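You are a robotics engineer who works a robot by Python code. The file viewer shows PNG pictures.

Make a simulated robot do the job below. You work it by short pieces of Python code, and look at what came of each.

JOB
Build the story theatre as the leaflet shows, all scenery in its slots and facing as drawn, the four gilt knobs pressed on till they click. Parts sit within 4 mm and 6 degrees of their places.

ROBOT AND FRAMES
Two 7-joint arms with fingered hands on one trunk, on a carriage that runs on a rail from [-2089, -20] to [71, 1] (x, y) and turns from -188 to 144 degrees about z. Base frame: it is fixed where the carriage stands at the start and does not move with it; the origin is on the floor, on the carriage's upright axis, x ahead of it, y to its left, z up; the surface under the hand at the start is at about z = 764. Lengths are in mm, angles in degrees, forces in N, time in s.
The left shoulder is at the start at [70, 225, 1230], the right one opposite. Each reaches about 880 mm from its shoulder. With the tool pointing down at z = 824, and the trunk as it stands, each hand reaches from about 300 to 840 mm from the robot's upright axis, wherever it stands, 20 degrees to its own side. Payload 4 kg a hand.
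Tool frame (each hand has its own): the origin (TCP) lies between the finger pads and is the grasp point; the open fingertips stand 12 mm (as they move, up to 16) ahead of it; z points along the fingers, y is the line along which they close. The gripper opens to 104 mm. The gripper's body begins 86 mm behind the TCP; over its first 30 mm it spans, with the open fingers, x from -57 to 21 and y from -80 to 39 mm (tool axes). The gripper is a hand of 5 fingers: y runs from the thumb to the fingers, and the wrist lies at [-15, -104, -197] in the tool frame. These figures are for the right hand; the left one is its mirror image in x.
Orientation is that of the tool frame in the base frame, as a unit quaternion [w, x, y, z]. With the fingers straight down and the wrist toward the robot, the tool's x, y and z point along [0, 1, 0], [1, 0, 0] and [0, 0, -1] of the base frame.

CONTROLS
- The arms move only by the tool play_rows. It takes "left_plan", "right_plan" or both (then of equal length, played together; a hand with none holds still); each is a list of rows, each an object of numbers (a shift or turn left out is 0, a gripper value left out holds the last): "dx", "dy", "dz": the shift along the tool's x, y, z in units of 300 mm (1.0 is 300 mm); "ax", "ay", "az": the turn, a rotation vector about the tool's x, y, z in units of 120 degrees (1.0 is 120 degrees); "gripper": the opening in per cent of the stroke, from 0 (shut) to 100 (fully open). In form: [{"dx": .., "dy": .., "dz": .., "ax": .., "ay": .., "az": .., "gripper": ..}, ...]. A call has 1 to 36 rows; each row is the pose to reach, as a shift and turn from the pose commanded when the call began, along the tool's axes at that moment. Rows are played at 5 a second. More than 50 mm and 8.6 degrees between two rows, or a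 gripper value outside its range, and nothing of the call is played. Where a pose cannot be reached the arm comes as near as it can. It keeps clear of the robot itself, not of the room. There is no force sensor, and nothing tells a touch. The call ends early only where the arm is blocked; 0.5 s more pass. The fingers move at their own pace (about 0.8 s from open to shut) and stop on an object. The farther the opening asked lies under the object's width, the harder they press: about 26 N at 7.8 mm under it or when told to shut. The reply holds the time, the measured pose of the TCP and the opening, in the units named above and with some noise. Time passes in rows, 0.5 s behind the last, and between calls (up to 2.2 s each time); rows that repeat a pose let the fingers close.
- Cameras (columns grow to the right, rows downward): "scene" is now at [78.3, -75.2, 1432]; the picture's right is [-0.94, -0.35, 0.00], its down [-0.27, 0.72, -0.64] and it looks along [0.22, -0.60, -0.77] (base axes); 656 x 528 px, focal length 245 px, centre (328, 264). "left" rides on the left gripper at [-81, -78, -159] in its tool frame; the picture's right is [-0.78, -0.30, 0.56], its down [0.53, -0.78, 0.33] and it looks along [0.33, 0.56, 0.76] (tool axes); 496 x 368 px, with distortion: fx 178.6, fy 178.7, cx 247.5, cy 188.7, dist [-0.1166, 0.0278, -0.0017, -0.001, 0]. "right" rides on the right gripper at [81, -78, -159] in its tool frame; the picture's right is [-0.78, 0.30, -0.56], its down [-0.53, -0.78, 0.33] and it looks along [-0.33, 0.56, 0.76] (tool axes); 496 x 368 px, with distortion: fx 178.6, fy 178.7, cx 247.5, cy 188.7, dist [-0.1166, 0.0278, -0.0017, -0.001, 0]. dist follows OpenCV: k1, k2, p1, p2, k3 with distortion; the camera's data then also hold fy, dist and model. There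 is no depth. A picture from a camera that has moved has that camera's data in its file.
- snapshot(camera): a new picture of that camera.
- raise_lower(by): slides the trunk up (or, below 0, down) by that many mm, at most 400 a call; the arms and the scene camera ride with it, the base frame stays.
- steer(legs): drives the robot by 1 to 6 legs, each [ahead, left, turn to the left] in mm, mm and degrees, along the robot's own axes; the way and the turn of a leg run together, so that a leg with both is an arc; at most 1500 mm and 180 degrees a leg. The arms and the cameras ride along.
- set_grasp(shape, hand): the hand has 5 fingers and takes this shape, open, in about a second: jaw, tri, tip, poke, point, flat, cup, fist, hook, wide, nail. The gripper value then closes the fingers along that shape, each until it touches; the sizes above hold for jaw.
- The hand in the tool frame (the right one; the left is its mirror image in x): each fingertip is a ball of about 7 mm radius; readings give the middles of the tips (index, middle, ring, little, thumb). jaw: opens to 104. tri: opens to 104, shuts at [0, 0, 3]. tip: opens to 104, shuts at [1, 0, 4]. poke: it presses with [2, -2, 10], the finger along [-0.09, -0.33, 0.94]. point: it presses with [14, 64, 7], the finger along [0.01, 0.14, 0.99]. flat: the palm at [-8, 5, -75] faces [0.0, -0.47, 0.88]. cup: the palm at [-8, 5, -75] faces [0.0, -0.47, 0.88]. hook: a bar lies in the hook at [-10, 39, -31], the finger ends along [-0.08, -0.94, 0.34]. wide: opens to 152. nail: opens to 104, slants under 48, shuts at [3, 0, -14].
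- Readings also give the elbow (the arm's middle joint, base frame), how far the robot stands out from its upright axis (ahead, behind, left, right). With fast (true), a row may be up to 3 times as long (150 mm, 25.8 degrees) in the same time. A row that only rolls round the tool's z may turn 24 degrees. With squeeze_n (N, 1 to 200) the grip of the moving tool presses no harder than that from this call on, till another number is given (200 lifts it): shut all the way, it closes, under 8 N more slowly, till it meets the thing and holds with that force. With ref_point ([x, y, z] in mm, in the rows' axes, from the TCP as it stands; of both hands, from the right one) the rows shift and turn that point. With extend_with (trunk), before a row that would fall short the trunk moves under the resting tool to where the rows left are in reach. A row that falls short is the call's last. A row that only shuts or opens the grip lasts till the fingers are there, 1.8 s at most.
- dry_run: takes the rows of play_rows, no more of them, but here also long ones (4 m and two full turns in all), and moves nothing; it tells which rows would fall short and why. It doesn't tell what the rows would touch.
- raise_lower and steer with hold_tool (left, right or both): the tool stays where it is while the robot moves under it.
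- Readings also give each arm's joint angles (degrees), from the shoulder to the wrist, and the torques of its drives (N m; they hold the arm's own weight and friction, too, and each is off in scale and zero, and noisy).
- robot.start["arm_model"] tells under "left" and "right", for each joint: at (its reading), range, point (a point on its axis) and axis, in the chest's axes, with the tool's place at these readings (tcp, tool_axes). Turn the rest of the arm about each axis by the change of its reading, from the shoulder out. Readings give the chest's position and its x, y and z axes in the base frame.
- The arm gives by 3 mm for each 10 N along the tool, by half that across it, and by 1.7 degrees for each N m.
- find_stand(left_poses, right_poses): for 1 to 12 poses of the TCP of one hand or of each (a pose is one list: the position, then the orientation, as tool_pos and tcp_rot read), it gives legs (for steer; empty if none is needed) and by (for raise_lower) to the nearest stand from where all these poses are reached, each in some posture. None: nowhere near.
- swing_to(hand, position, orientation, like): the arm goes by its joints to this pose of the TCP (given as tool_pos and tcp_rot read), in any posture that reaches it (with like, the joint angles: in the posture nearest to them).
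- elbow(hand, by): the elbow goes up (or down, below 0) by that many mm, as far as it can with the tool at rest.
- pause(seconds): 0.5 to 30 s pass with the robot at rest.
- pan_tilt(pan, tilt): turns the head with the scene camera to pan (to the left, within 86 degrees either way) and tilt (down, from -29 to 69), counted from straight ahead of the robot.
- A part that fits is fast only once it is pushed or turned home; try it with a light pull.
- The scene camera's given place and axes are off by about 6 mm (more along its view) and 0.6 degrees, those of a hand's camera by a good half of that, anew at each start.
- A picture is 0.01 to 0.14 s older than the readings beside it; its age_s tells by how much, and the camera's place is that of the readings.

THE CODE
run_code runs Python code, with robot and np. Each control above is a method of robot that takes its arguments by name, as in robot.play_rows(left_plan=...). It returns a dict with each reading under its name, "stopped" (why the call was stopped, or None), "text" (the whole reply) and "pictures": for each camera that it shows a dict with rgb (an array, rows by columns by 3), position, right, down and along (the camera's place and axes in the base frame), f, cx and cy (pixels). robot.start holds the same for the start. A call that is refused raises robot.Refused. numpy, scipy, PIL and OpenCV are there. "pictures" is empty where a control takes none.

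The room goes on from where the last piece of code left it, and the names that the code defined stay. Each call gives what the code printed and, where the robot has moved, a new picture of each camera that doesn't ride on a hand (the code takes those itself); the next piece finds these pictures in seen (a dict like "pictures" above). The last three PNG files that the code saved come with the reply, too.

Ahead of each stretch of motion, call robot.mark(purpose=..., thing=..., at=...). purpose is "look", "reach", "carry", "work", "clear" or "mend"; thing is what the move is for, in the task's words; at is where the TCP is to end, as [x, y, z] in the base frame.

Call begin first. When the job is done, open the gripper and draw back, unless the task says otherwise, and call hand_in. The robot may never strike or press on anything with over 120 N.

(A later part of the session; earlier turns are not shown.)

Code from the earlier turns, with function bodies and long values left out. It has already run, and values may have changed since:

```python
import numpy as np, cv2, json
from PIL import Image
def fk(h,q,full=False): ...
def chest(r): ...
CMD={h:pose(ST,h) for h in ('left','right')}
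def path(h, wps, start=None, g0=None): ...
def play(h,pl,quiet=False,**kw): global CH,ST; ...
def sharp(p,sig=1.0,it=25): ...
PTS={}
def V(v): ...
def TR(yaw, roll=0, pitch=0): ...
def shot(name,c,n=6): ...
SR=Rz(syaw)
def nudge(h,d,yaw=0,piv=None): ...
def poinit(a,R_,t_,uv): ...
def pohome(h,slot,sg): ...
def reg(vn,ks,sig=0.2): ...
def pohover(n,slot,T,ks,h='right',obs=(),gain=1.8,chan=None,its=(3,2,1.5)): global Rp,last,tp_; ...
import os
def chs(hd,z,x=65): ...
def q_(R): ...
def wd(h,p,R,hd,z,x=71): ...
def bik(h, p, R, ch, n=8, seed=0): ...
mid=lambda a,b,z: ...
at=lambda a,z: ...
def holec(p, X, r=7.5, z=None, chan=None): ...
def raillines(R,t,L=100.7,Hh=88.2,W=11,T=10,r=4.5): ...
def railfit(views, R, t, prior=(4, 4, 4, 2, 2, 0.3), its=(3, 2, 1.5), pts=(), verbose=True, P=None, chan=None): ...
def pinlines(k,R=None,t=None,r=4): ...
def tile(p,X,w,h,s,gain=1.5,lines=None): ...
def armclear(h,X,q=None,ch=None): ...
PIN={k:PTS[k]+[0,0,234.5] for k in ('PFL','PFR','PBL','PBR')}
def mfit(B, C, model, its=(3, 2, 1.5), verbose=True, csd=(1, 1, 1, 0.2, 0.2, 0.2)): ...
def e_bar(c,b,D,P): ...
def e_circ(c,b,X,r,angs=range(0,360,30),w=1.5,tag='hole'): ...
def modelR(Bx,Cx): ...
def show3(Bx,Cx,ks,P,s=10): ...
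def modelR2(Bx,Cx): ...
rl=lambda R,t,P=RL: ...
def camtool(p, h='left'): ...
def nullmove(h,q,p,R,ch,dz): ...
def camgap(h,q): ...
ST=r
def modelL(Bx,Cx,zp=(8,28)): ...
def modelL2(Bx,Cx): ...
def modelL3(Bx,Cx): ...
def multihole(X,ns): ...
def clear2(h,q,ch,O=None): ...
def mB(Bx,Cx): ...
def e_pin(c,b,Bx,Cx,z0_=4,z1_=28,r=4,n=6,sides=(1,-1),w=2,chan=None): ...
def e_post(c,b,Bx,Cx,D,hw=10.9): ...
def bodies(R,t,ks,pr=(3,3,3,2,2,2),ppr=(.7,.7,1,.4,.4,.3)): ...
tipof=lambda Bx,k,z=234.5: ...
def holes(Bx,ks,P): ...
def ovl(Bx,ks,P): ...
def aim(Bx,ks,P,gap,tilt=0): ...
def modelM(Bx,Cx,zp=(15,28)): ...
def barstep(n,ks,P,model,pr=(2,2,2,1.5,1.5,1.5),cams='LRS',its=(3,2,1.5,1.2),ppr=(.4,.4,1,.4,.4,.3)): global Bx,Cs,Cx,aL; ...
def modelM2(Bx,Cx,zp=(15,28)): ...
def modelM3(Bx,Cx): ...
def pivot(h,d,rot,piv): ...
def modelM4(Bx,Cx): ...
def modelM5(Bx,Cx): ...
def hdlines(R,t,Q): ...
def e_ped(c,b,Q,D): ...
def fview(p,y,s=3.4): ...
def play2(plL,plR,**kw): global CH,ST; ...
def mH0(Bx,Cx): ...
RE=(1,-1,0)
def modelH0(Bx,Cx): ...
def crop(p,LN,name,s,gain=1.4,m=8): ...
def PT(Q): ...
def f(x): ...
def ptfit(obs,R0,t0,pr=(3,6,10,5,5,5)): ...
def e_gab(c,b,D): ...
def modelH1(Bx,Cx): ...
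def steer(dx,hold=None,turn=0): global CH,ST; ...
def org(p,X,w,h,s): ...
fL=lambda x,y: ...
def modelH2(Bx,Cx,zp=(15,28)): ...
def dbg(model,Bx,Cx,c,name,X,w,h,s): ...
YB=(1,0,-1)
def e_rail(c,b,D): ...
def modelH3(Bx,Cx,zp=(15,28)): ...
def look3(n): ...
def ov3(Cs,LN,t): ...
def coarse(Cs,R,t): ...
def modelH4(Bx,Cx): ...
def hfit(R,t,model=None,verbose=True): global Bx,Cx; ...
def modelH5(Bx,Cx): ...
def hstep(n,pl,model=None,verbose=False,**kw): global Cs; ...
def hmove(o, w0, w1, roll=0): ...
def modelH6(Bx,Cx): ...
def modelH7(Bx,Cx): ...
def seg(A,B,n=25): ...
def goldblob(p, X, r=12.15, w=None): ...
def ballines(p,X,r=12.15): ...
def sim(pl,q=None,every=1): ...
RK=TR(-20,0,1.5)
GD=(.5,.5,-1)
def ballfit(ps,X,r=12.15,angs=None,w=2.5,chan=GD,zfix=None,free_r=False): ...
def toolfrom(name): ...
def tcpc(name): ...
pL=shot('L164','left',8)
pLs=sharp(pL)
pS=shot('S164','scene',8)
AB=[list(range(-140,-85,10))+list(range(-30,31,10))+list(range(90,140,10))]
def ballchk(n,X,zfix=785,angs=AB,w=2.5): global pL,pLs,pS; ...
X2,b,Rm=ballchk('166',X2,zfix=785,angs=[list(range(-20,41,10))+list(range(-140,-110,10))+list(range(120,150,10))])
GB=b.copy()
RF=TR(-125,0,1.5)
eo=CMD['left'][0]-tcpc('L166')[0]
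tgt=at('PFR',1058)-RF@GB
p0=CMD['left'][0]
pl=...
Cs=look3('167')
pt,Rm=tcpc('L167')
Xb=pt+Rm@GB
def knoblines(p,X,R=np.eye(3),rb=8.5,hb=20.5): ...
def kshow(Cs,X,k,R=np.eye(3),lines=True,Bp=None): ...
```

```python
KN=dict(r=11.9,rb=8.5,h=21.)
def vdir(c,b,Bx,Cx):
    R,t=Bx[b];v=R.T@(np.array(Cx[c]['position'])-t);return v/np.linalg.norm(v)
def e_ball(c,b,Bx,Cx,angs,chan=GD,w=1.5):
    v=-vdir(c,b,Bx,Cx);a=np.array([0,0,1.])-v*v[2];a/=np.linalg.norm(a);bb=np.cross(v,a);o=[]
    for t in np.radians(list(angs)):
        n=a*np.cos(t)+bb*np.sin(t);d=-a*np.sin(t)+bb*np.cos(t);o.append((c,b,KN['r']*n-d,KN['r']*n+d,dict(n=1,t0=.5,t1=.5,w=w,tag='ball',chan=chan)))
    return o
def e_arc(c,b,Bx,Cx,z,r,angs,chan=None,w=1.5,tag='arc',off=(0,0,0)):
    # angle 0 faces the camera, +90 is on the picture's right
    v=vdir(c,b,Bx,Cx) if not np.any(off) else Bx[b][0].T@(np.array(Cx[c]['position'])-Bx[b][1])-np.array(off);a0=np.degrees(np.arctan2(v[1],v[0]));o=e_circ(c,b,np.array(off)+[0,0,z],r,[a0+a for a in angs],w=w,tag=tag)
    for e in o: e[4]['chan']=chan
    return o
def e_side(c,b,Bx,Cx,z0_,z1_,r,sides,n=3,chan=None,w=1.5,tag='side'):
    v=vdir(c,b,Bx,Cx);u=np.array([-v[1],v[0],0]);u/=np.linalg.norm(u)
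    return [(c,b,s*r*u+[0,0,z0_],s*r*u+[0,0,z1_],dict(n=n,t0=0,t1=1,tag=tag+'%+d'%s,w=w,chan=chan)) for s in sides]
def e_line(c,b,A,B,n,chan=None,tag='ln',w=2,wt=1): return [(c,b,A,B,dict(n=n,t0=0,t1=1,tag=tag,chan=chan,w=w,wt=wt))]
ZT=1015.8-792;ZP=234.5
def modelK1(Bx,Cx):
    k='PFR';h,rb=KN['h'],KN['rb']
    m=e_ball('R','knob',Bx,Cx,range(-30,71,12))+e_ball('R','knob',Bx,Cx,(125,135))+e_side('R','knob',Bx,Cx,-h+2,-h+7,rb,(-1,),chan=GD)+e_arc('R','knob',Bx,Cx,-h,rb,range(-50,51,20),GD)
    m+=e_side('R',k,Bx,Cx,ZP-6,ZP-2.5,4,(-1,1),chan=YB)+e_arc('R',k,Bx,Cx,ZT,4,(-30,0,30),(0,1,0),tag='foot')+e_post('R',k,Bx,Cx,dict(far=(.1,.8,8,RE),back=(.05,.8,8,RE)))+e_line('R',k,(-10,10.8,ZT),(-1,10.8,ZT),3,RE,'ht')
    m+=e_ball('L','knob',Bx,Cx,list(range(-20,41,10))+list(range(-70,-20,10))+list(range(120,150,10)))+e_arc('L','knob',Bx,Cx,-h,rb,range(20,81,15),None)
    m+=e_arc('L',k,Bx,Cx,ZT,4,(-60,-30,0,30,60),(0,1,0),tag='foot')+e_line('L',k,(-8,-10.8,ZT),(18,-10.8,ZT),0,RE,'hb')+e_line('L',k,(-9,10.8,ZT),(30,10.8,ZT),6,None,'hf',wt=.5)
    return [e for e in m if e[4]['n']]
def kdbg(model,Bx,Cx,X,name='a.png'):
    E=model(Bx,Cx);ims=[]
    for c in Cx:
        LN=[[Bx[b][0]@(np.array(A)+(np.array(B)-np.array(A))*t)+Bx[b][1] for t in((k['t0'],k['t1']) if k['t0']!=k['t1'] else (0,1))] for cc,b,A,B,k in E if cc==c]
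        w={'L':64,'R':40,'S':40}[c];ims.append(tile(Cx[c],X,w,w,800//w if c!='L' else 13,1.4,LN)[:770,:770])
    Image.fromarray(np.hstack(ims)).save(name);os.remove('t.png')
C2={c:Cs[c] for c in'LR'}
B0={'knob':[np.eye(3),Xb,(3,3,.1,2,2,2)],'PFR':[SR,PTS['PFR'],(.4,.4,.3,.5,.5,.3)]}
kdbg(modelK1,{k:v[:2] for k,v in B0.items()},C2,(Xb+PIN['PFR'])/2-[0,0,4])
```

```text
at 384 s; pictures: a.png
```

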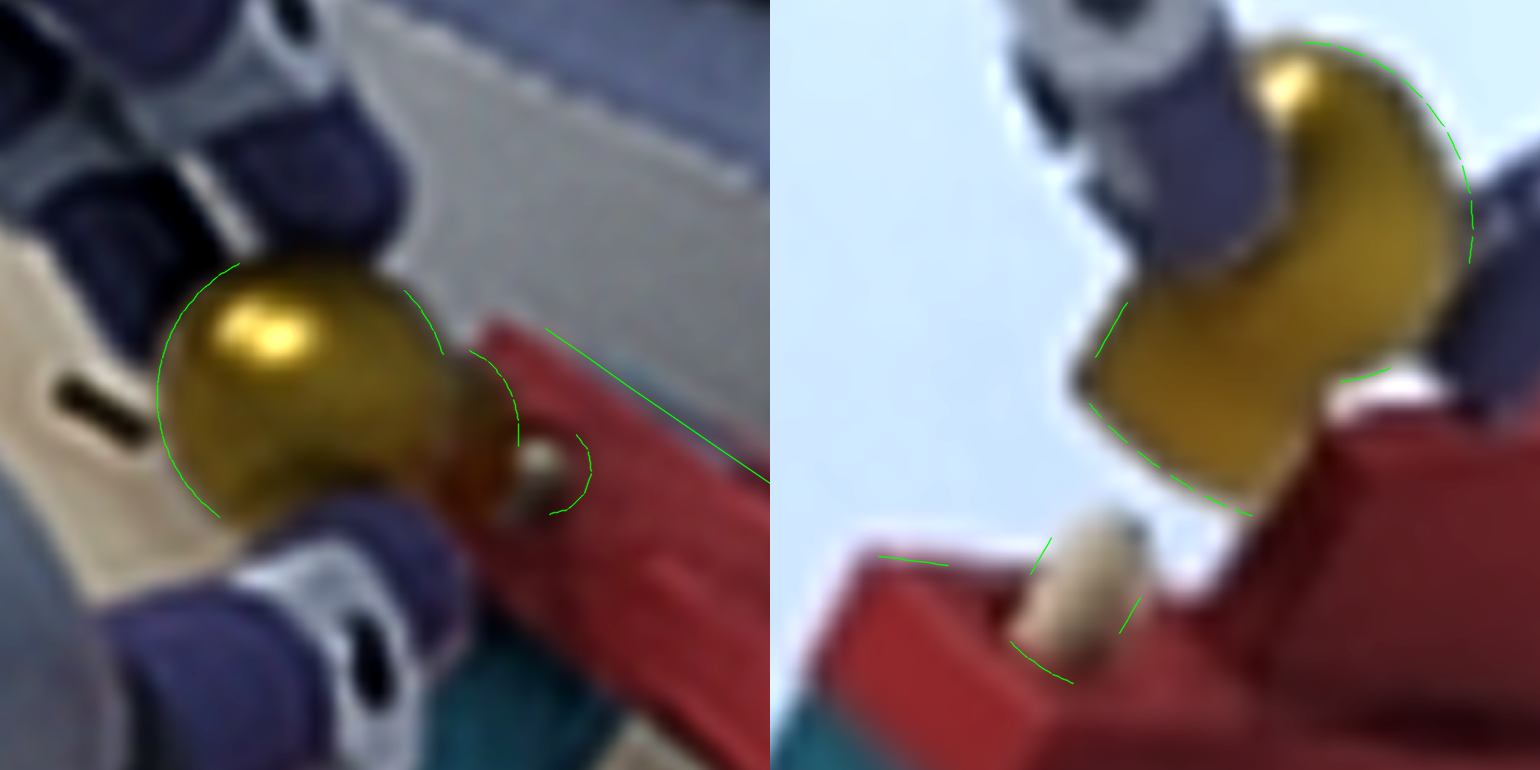

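```python
def modelK1(Bx,Cx):
    k='PFR';h,rb=KN['h'],KN['rb']
    m=e_ball('R','knob',Bx,Cx,range(-30,45,12))+e_ball('R','knob',Bx,Cx,(120,130))+e_side('R','knob',Bx,Cx,-h+2,-h+7,rb,(-1,),chan=GD)+e_side('R','knob',Bx,Cx,-h+1.5,-h+7,rb,(1,),chan=(0,1,0),w=1.2,tag='sideR')+e_arc('R','knob',Bx,Cx,-h,rb,range(-50,51,20),GD)
    m+=e_side('R',k,Bx,Cx,ZP-9,ZP-6.5,4,(-1,1),chan=(0,1,0))+e_arc('R',k,Bx,Cx,ZT,4,(-30,0,30),(0,1,0),tag='foot')+e_post('R',k,Bx,Cx,dict(far=(.1,.8,8,RE),back=(.05,.8,8,RE)))+e_line('R',k,(-10,10.8,ZT),(-1,10.8,ZT),3,RE,'ht')
    m+=e_ball('L','knob',Bx,Cx,list(range(-50,41,10))+list(range(120,150,10)))+e_arc('L','knob',Bx,Cx,-h,rb,range(15,61,15),(1,0,0))
    m+=e_arc('L',k,Bx,Cx,ZT,4,(-60,-30,0,30,60),(0,1,0),tag='foot',w=2)+e_line('L',k,(-9,10.8,ZT),(8,10.8,ZT),4,RE,'hf',wt=.5)+e_line('L',k,(-12.3,10.3,ZT),(-12.3,7,ZT),2,RE,'he',wt=.5)
    return [e for e in m if e[4]['n']]
def kres(Bx,k):
    R,t=Bx['knob'];bot=R@[0,0,-KN['h']]+t;o=SR.T@(bot-tipof(Bx,k));print('knob tilt',np.round(np.degrees(R[:2,2]),1),'centre',t,'bottom - pin tip (stage)',o,'pin-nominal',SR.T@(tipof(Bx,k)-PIN[k]));return o
Bx,Cx=mfit(B0,C2,modelK1,its=(2,1.5,1.2),csd=(1.5,1.5,1,.2,.2,.2));o=kres(Bx,'PFR')
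kdbg(modelK1,Bx,Cx,(Xb+PIN['PFR'])/2-[0,0,4])
```

```text
R:knob:ball 9 -0.24/0.12; R:knob:side-1 3 0.25/0.03; R:knob:sideR+1 3 -0.19/0.32; R:knob:arc 6 0.15/0.08; R:PFR:side-1 2 -0.16/0.04; R:PFR:foot 2 0.09/0.20; R:PFR:far 8 -0.11/0.08; R:PFR:back 8 0.18/0.10; R:PFR:ht 3 -0.12/0.05; L:knob:ball 11 -0.24/0.32; L:knob:arc 4 -0.06/0.19; L:PFR:foot 5 0.04/0.35; L:PFR:hf 4 0.97/0.14; L:PFR:he 2 0.24/0.09
cams {'L': [1.91, 1.62, 0.5, -0.03, -0.06, -0.02], 'R': [-4.57, -1.49, 0.19, 0.15, 0.07, -0.07]}
knob tilt [-0.8  0.9] centre [ 237.7 -328.6 1055.9] bottom - pin tip (stage) [1.9 0.8 8.4] pin-nominal [-1.3 -0.5 -0. ]
at 384 s; pictures: a.png
```

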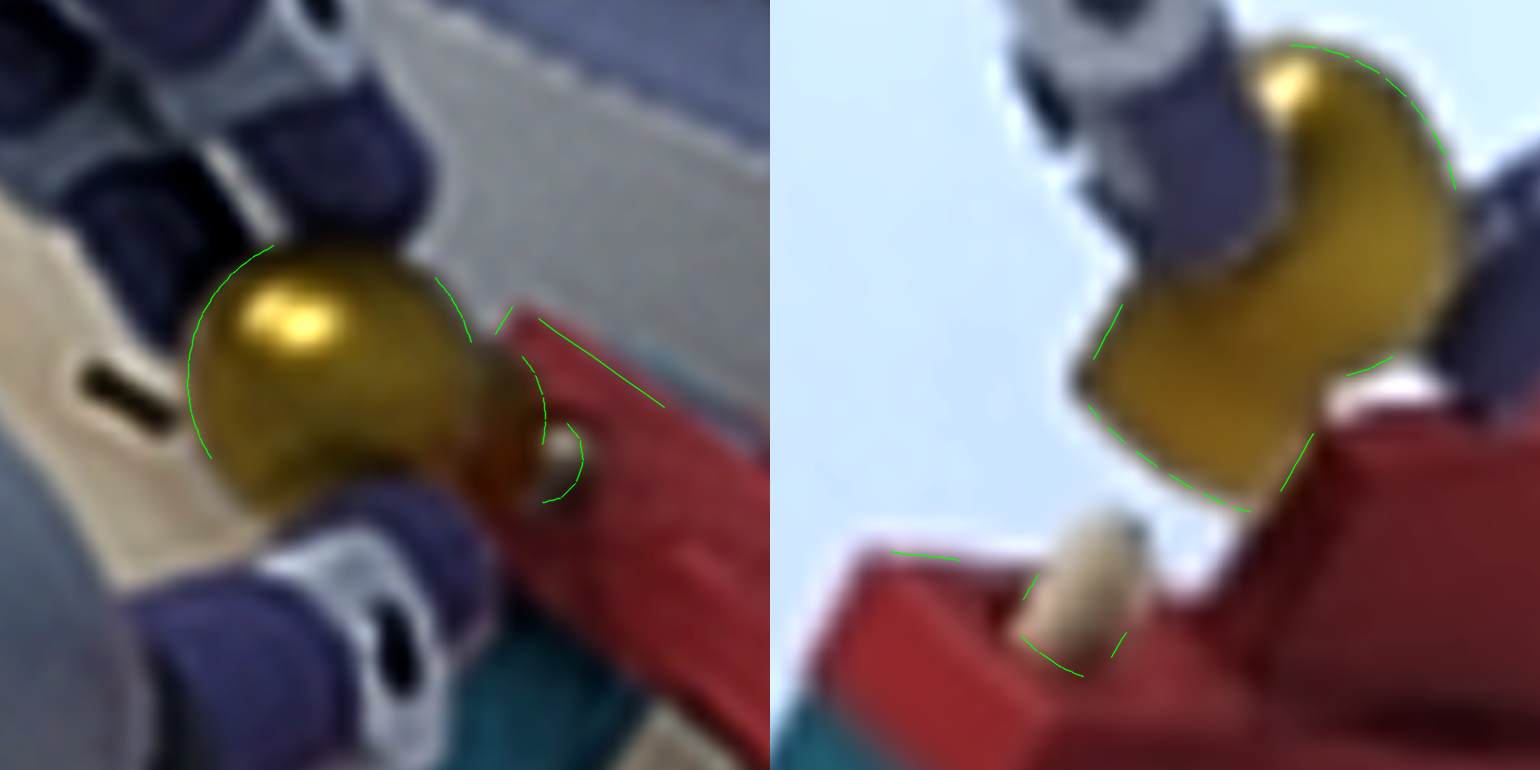

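```python
def modelK2(Bx,Cx):
    m=[e for e in modelK1(Bx,Cx) if not(e[0]=='L' and e[4]['tag']=='foot')]
    return m+e_arc('L','PFR',Bx,Cx,ZT,4.2,(-75,-50,-25,0,25,50,75),RE,tag='foot',w=2)
Bx,Cx=mfit(B0,C2,modelK2,its=(2,1.5,1.2),csd=(1.5,1.5,1,.2,.2,.2));o=kres(Bx,'PFR')
kdbg(modelK2,Bx,Cx,(Xb+PIN['PFR'])/2-[0,0,4])
p=dict(V('L167'));im=p['rgb'].astype(float);d=np.clip((im[...,0]-im[...,1])/(im.sum(2)+20)*500+30,0,255);p['rgb']=np.dstack([d]*3).astype(np.uint8)
Image.fromarray(np.hstack([tile(Cs['L'],PIN['PFR'],36,36,20,2.4),tile(p,PIN['PFR'],36,36,20,1)])).save('b.png');os.remove('t.png')
```

```text
R:knob:ball 9 -0.20/0.08; R:knob:side-1 3 0.17/0.02; R:knob:sideR+1 3 -0.24/0.36; R:knob:arc 6 0.17/0.08; R:PFR:side-1 2 -0.06/0.04; R:PFR:foot 2 0.06/0.24; R:PFR:far 8 -0.10/0.08; R:PFR:back 8 0.13/0.07; R:PFR:ht 3 -0.09/0.05; L:knob:ball 11 -0.27/0.32; L:knob:arc 4 -0.03/0.11; L:PFR:hf 4 0.70/0.09; L:PFR:he 2 -0.70/0.02; L:PFR:foot 7 0.00/0.14
cams {'L': [1.08, 1.52, 0.31, -0.01, -0.05, -0.04], 'R': [-4.48, -1.52, 0.28, 0.14, 0.05, -0.06]}
knob tilt [-1.  1.] centre [ 237.3 -328.7 1056.2] bottom - pin tip (stage) [0.7 0.3 8.7] pin-nominal [-0.4 -0.2 -0. ]
at 384 s; pictures: a.png, b.png
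```

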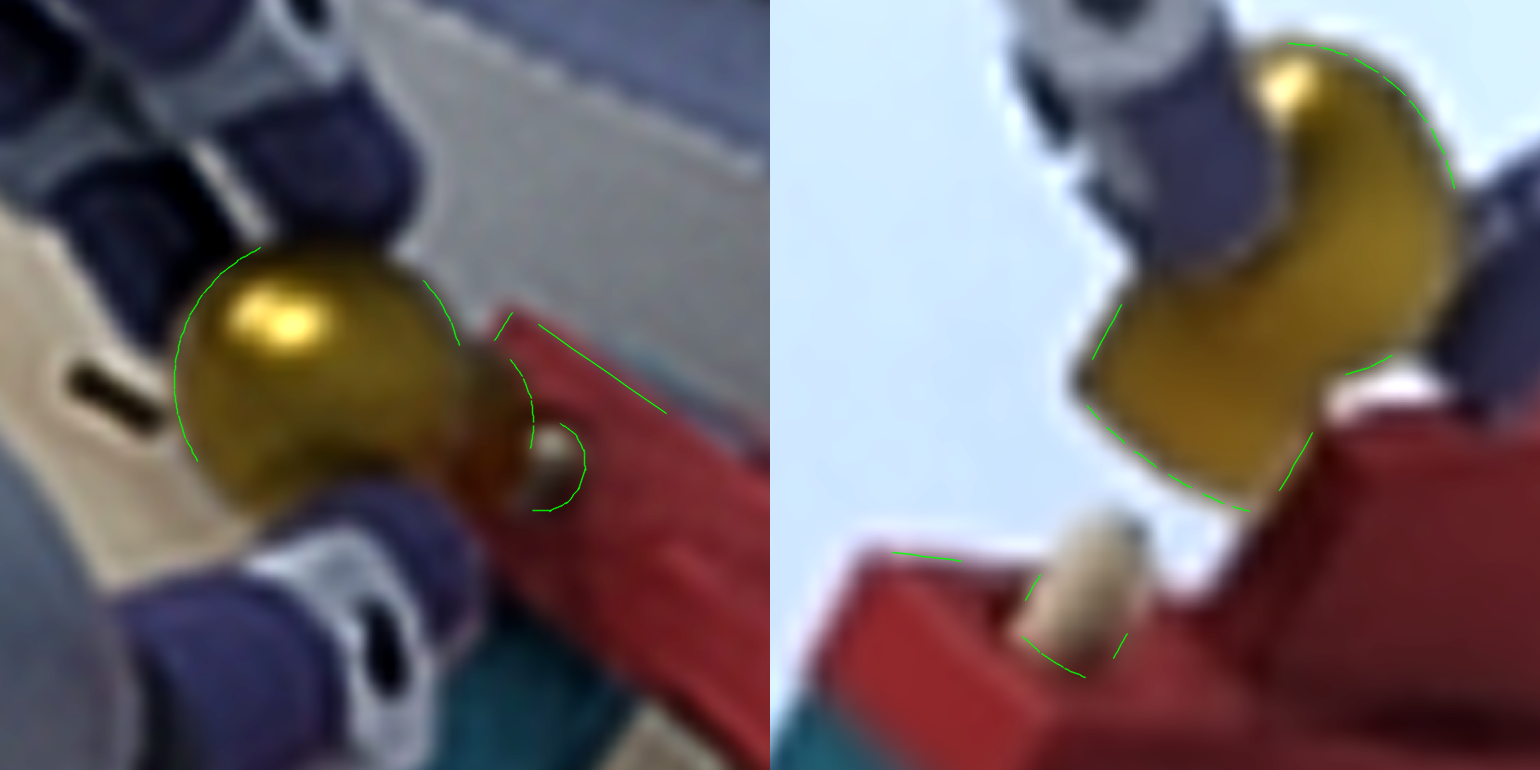

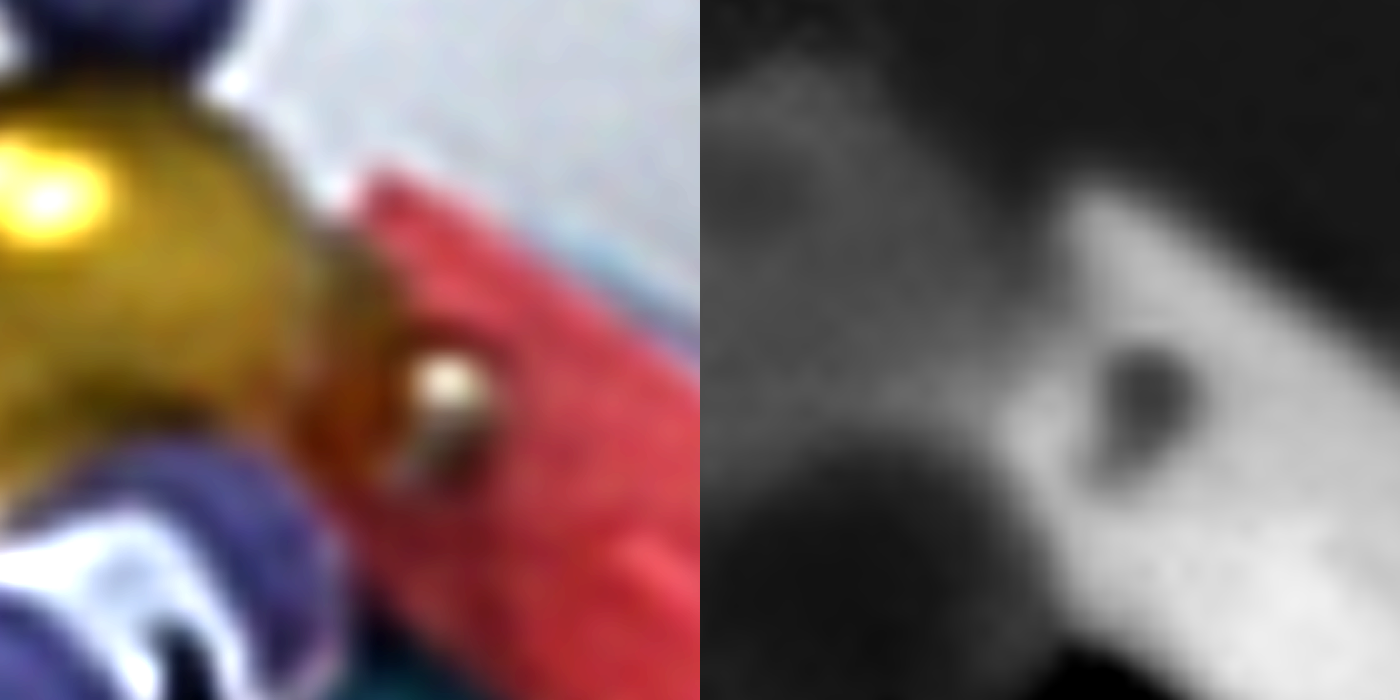

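```python
def kstep(n,pl,k,**kw):
    global Cs,Xb,pt,Rm
    play('left',pl,**kw);Cs=look3(n);pt,Rm=tcpc('L'+n);print('tcp(cam)',pt,'vs cmd',pt-CMD['left'][0],ST['left_fingertips']);Xb=pt+Rm@GB
    Image.fromarray(kshow(Cs,Xb,k,lines=False)).save('a.png');os.remove('t.png')
def modelK3(Bx,Cx):
    k='PFR';h,rb=KN['h'],KN['rb']
    m=e_ball('R','knob',Bx,Cx,range(-30,45,12))+e_side('R','knob',Bx,Cx,-h+5,-h+9,rb,(-1,),chan=GD)+e_arc('R','knob',Bx,Cx,-h,rb,range(-40,41,20),(0,1,0))
    m+=e_post('R',k,Bx,Cx,dict(far=(.1,.8,8,RE),back=(.05,.8,8,RE)))+e_line('R',k,(-11.8,10.8,ZT-11.8),(-11.8,-10.8,ZT-11.8),5,RE,'hb')
    m+=e_ball('L','knob',Bx,Cx,list(range(-50,41,10))+list(range(120,150,10)))
    return m
robot.mark(purpose='work',thing='gilt knob',at=[float(v) for v in np.round(at('PFR',1040))])
kstep('168',path('left',[(*nudge('left',(-.5,-.2,-6)),None,4),(*nudge('left',(-.5,-.2,-13.7)),None,2.6)]),'PFR')
```

```text
left t 385.8 pos [ 240.8 -330.2 1048.4] err [ 0.4 -0.5  0.9] rot err [0.04, 0.02, 0.18] open 20.8 q [108.2, 53.6, -87.9, 116.6, 142.2, -83.4, -64.8] tq [10.02, -1.64, 4.28, -1.66, 0.79, 0.25, -0.05] elb [584.2, -227.9, 1181.8] chestz 1111.7
tcp(cam) [ 240.4 -329.1 1046.8] vs cmd [-0.   0.6 -0.7] [[-9.1, 16.6, 3.8], [8.2, 16.6, 2.3], [25.5, -4.1, -65.1], [37.5, -5.8, -70.0], [0.2, -14.9, 2.6]]
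at 386 s; pictures: scene, a.png
```

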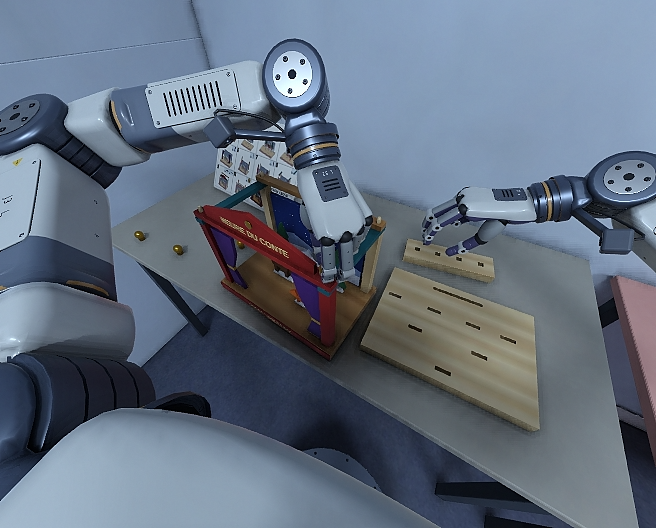

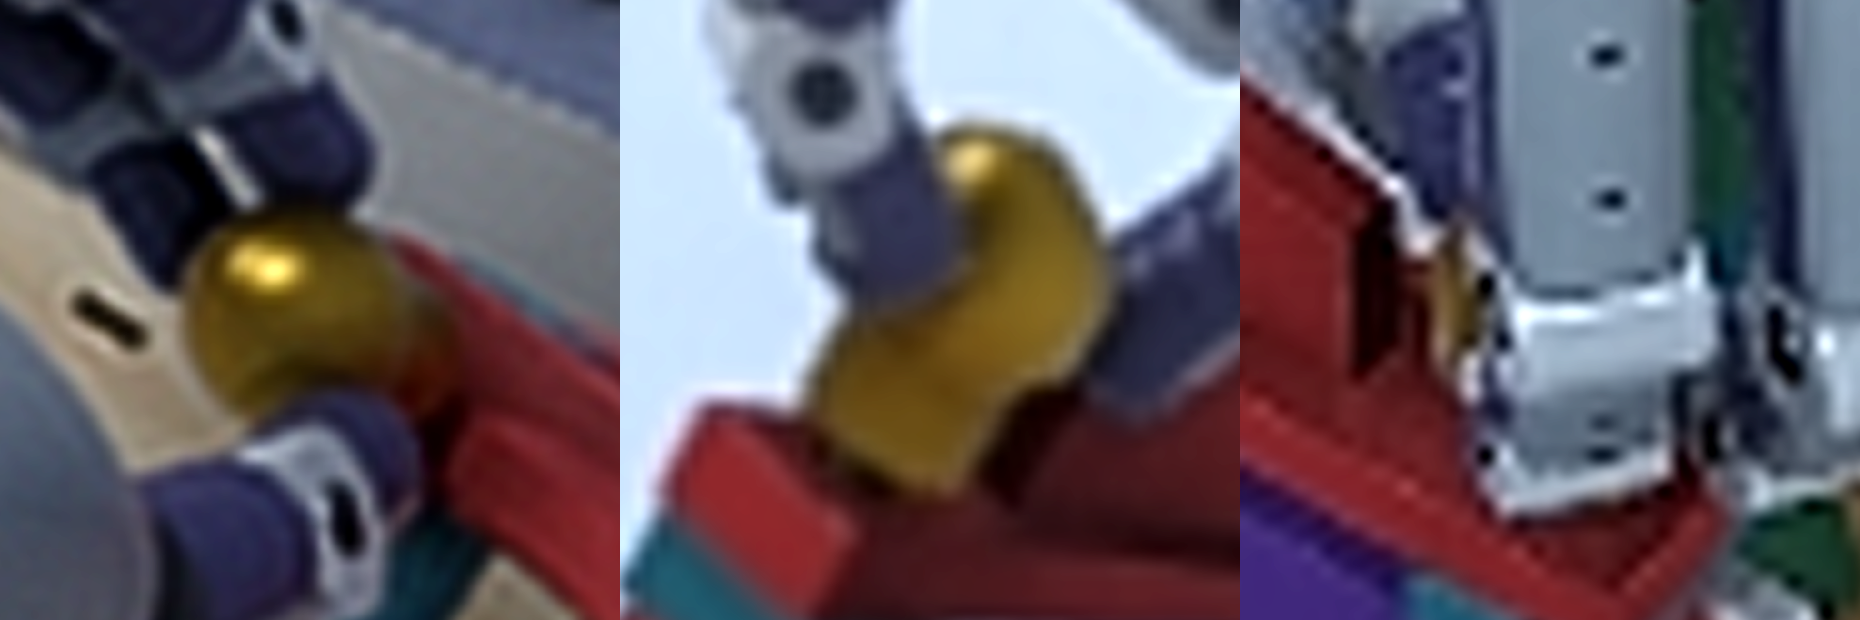

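```python
def force(h,tq0,r=None):
    r=r or ST;q=np.array(r[h+'_joint angles']);T_,RT,pts,axs=fk(h,q,True);J=np.cross(axs,T_-pts)/1000;w=1/np.array([.6,.6,.4,.5,.2,.15,.08])
    F=np.linalg.lstsq(J*w[:,None],(np.array(r[h+'_joint torques'])-tq0)*w,rcond=None)[0];return chest(r)[1]@F
tq0=np.array(ST['left_joint torques']);e0=pt-CMD['left'][0]
def kfit(model,k,R=np.eye(3)):
    global Bx,Cx
    Bx,Cx=mfit({'knob':[R,Xb-[0,0,1.2],(2,2,.1,1.5,1.5,3)],k:[SR,PTS[k],(.4,.4,.3,.5,.5,.3)]},{c:Cs[c] for c in'LR'},model,its=(2.5,1.5,1.2),csd=(1.5,1.5,1,.2,.2,.2),verbose=False);o=kres(Bx,k);return o
o=kfit(modelK3,'PFR')
kstep('169',path('left',[(*nudge('left',(0,-.5,-1)),13,2),(*nudge('left',(0,-.8,-9)),13,2)]),'PFR');print('F',force('left',tq0))
o=kfit(modelK3,'PFR');kdbg(modelK3,Bx,Cx,Xb-[0,0,12],'b.png')
```

```text
knob tilt [-0.2  0.8] centre [ 236.4 -328.4 1041.5] bottom - pin tip (stage) [-0.9 -0.  -5.9] pin-nominal [ 0.1  0.4 -0.1]
left t 387.5 pos [ 238.7 -330.2 1042.1] err [-1.6  0.3  3.6] rot err [-0.06, 0.22, 0.18] open 20.0 q [107.4, 53.4, -88.0, 116.7, 141.6, -82.7, -65.0] tq [7.3, -2.6, 1.63, -0.11, -0.8, -0.09, -0.06] elb [581.3, -224.8, 1177.1] chestz 1110.4
tcp(cam) [ 237.  -330.7 1042.5] vs cmd [-3.3 -0.1  4. ] [[-9.1, 17.0, 3.1], [8.2, 16.6, 2.3], [25.5, -4.1, -65.1], [37.5, -5.8, -70.0], [-0.2, -14.2, 1.6]]
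F [  0.1  -0.7 -11.1]
knob tilt [-0.3  0.9] centre [ 233.2 -330.  1038.3] bottom - pin tip (stage) [-3.4 -1.9 -9.2] pin-nominal [-0.6  0.5 -0.1]
at 388 s; pictures: scene, a.png, b.png
```

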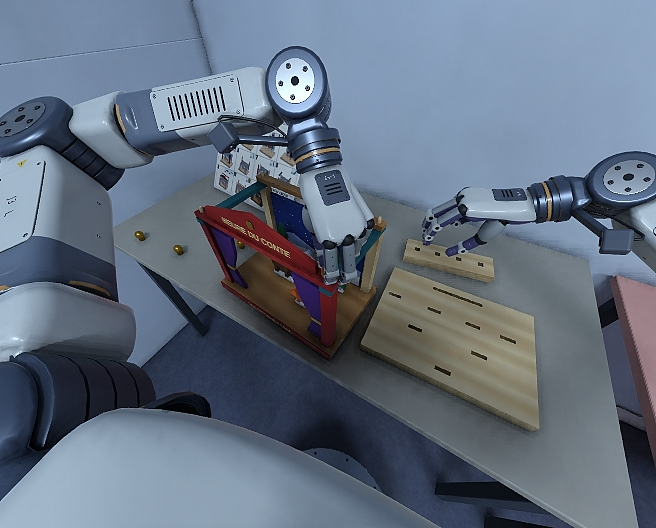

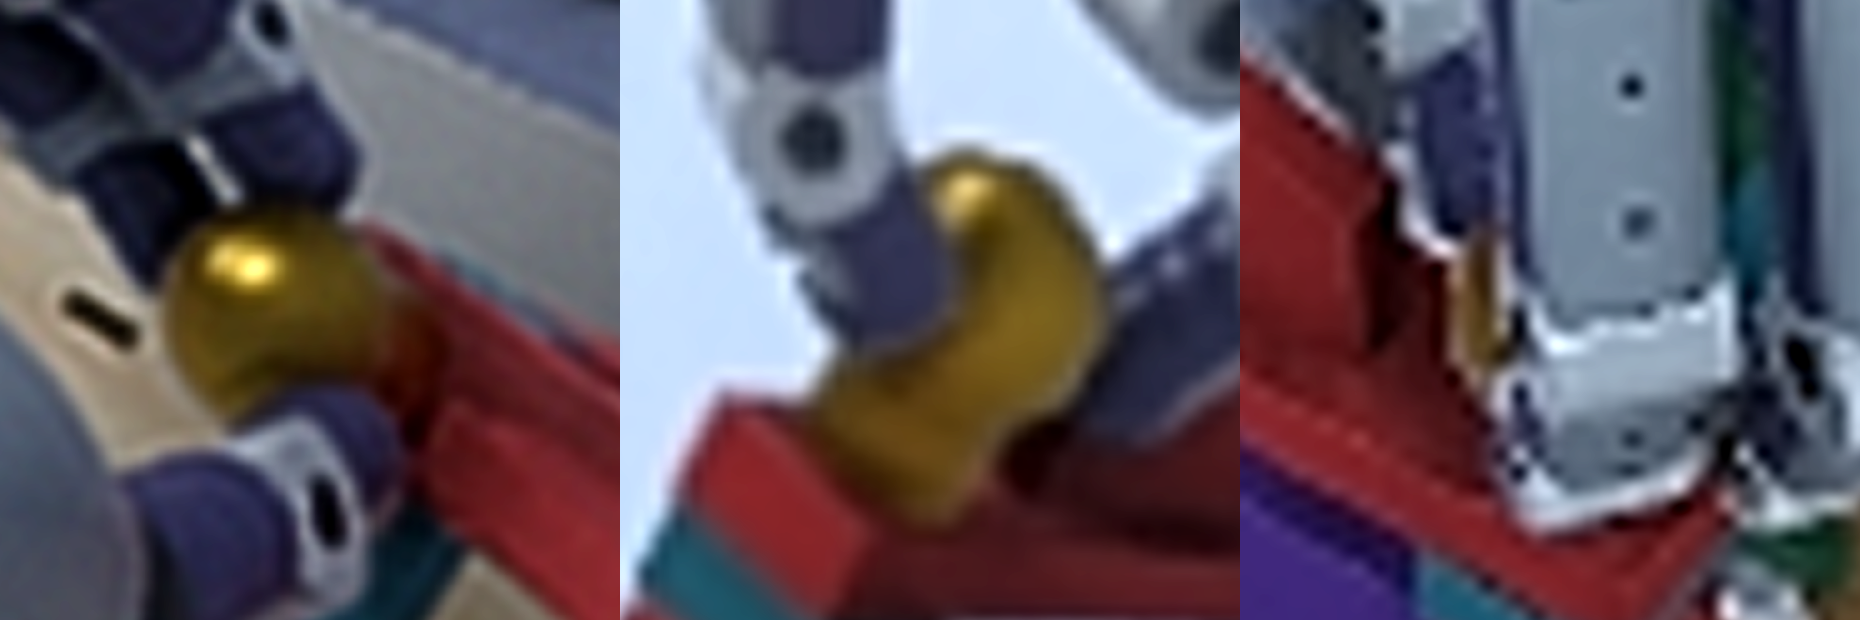

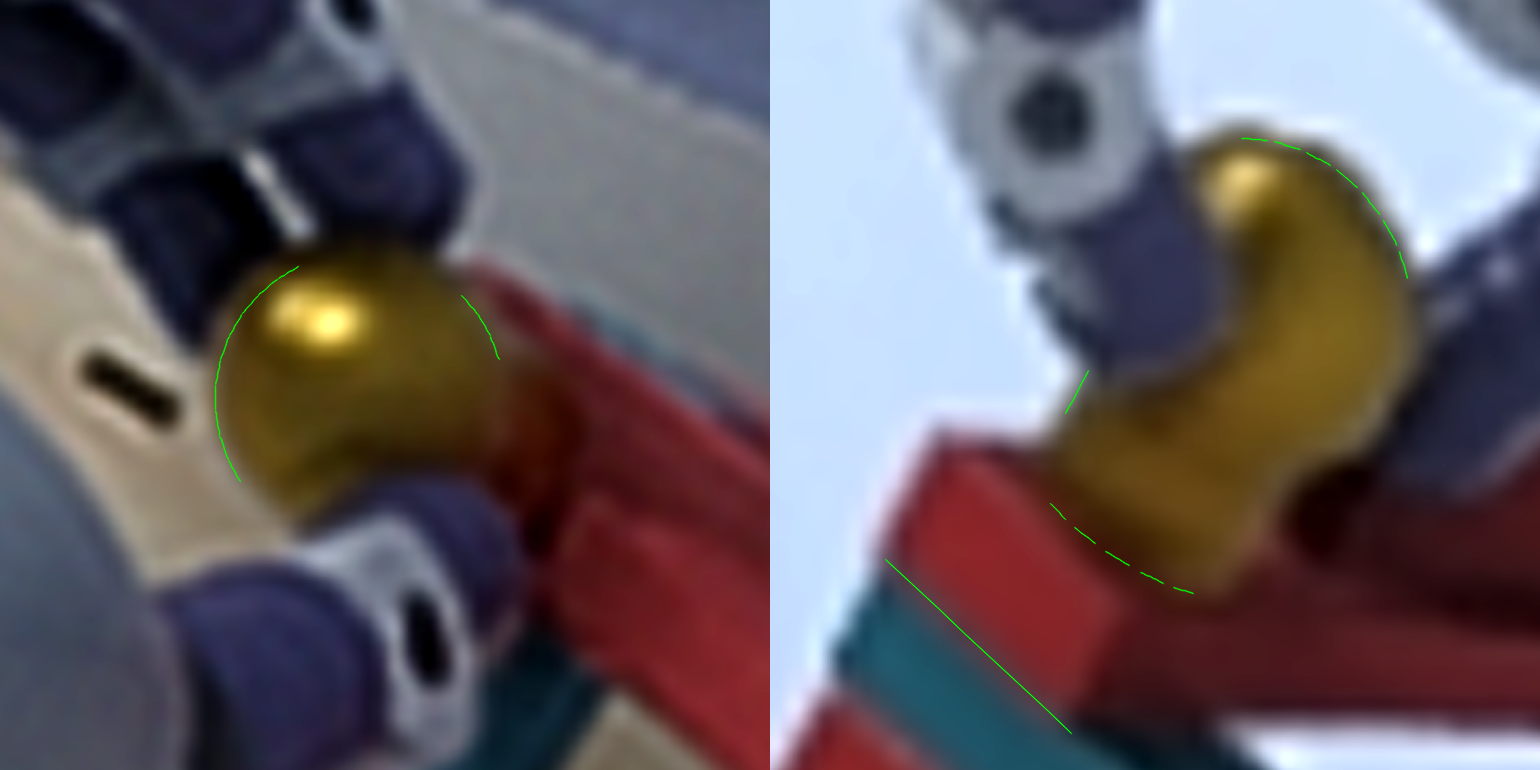

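```python
zs=[(11,pt[2])]
kstep('170',path('left',[(*nudge('left',(3,.6,-1)),13,3),(*nudge('left',(5.5,1.0,-6)),13,2)]),'PFR');print('F',force('left',tq0))
o=kfit(modelK3,'PFR');kdbg(modelK3,Bx,Cx,Xb-[0,0,12],'b.png')
```

```text
left t 388.8 pos [ 243.1 -330.  1041.1] err [-2.8 -0.1  8.6] rot err [-0.32, 0.47, 0.29] open 20.0 q [107.0, 54.6, -87.8, 117.0, 141.5, -83.1, -65.6] tq [4.81, -1.73, -0.01, 1.05, -2.16, -0.76, -0.18] elb [585.4, -221.9, 1176.1] chestz 1112.4
tcp(cam) [ 242.3 -329.5 1039.4] vs cmd [-3.6  0.4  6.9] [[-8.8, 17.8, 3.9], [8.2, 16.6, 2.3], [25.5, -4.1, -65.1], [37.5, -5.8, -70.0], [0.6, -12.8, 1.7]]
F [  2.7  -1.7 -18.9]
knob tilt [-0.5  0.4] centre [ 237.6 -328.8 1036.6] bottom - pin tip (stage) [ -0.2   0.4 -10.9] pin-nominal [ 0.6 -0.2 -0.1]
at 389 s; pictures: scene, a.png, b.png
```

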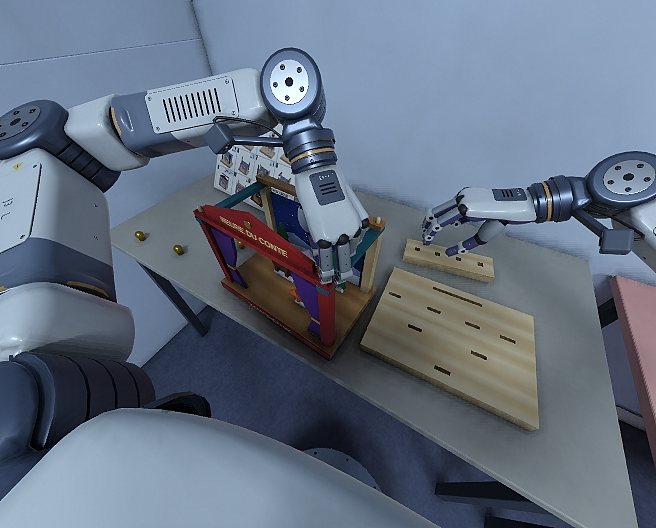

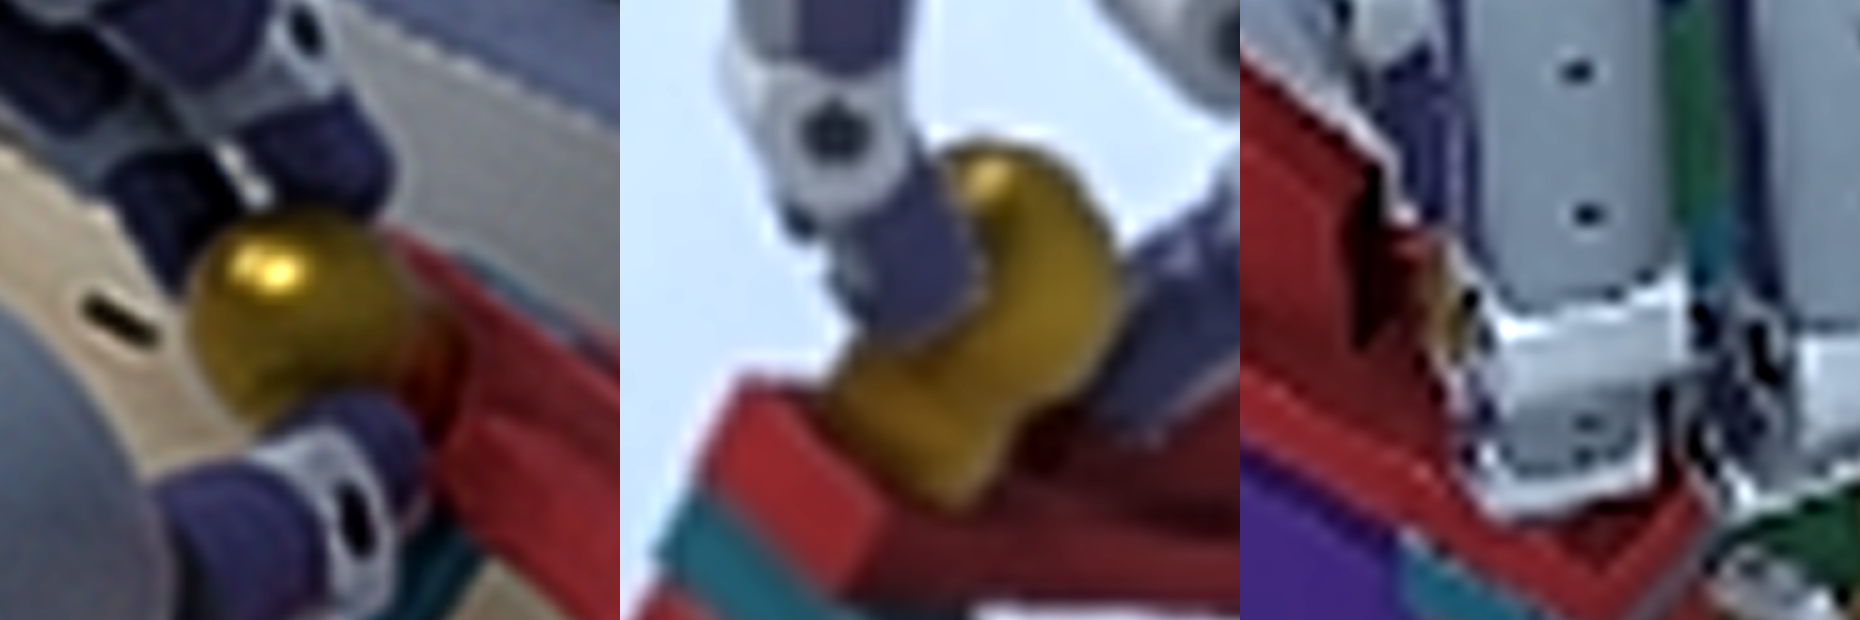

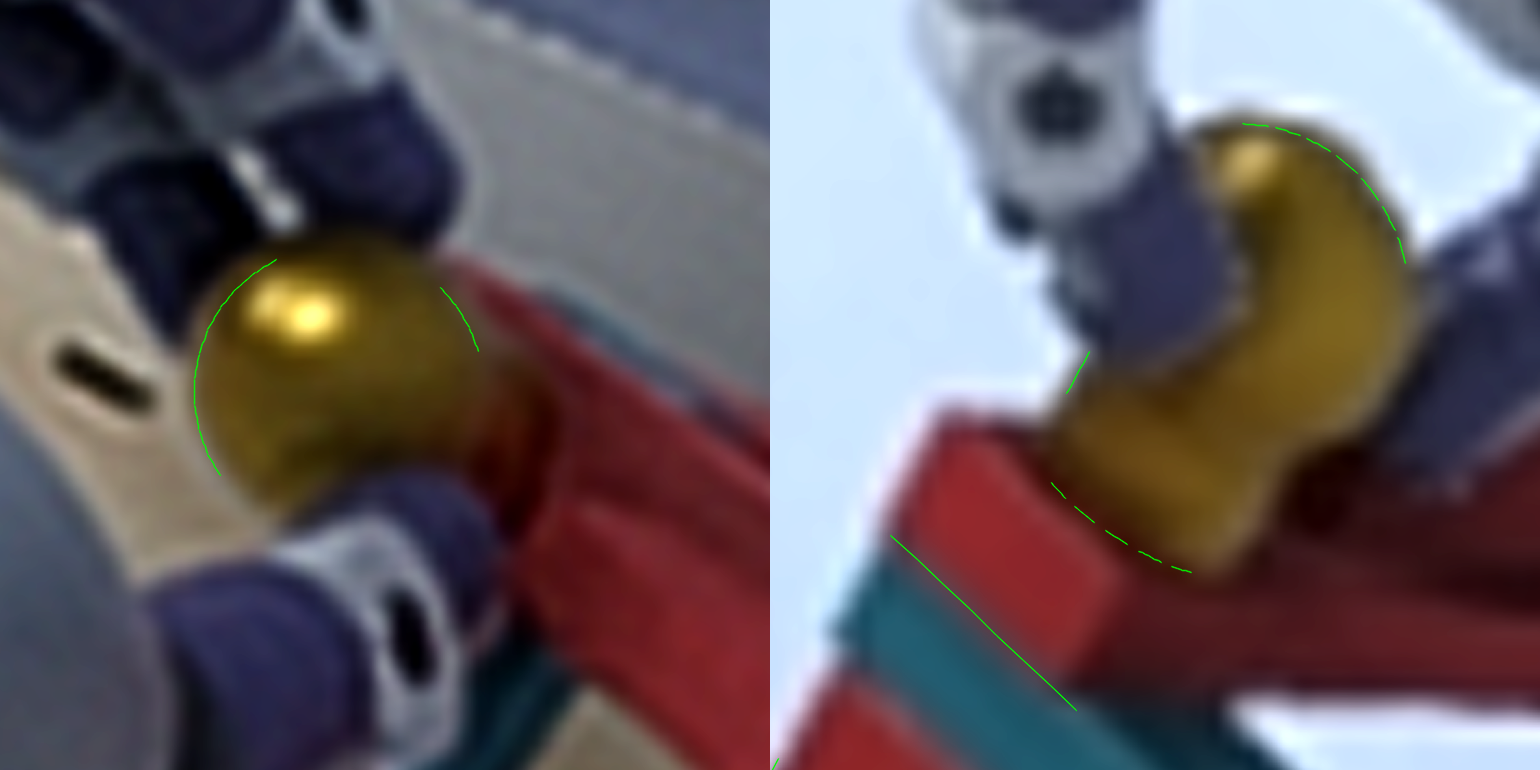

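```python
Cs170=Cs
kstep('171',path('left',[(*nudge('left',(-5.0,-.4,9)),13,3),(*nudge('left',(-5.0,-.4,13)),13,2)]),'PFR');print('F',force('left',tq0))
def cmp(names,X,c='R',w=44,s=14,name='b.png',gain=1.4):
    Image.fromarray(np.hstack([tile(V(c+n),X,w,w,s,gain) for n in names])).save(name);os.remove('t.png')
cmp(['168','170','171'],PIN['PFR']-[0,0,5])
Image.fromarray(np.hstack([tile(V('S'+n),PTS['PFR']+[0,0,10],44,44,14,1.6) for n in ['168','170','171']])).save('c.png');os.remove('t.png')
```

```text
left t 390.5 pos [ 241.7 -329.  1045.2] err [ 0.8  1.  -0.3] rot err [-0.06, -0.04, 0.28] open 19.0 q [108.4, 53.6, -88.5, 116.7, 142.1, -83.0, -65.1] tq [10.38, -2.03, 4.91, -2.11, 0.99, 0.26, 0.05] elb [581.1, -224.0, 1181.1] chestz 1111.7
tcp(cam) [ 241.  -331.2 1044.8] vs cmd [ 0.2 -1.2 -0.6] [[-9.8, 17.1, 4.3], [8.2, 16.6, 2.3], [25.5, -4.1, -65.1], [37.5, -5.8, -70.0], [-0.7, -14.3, 2.2]]
F [0.2 0.2 2.1]
at 391 s; pictures: scene, a.png, b.png, c.png
```

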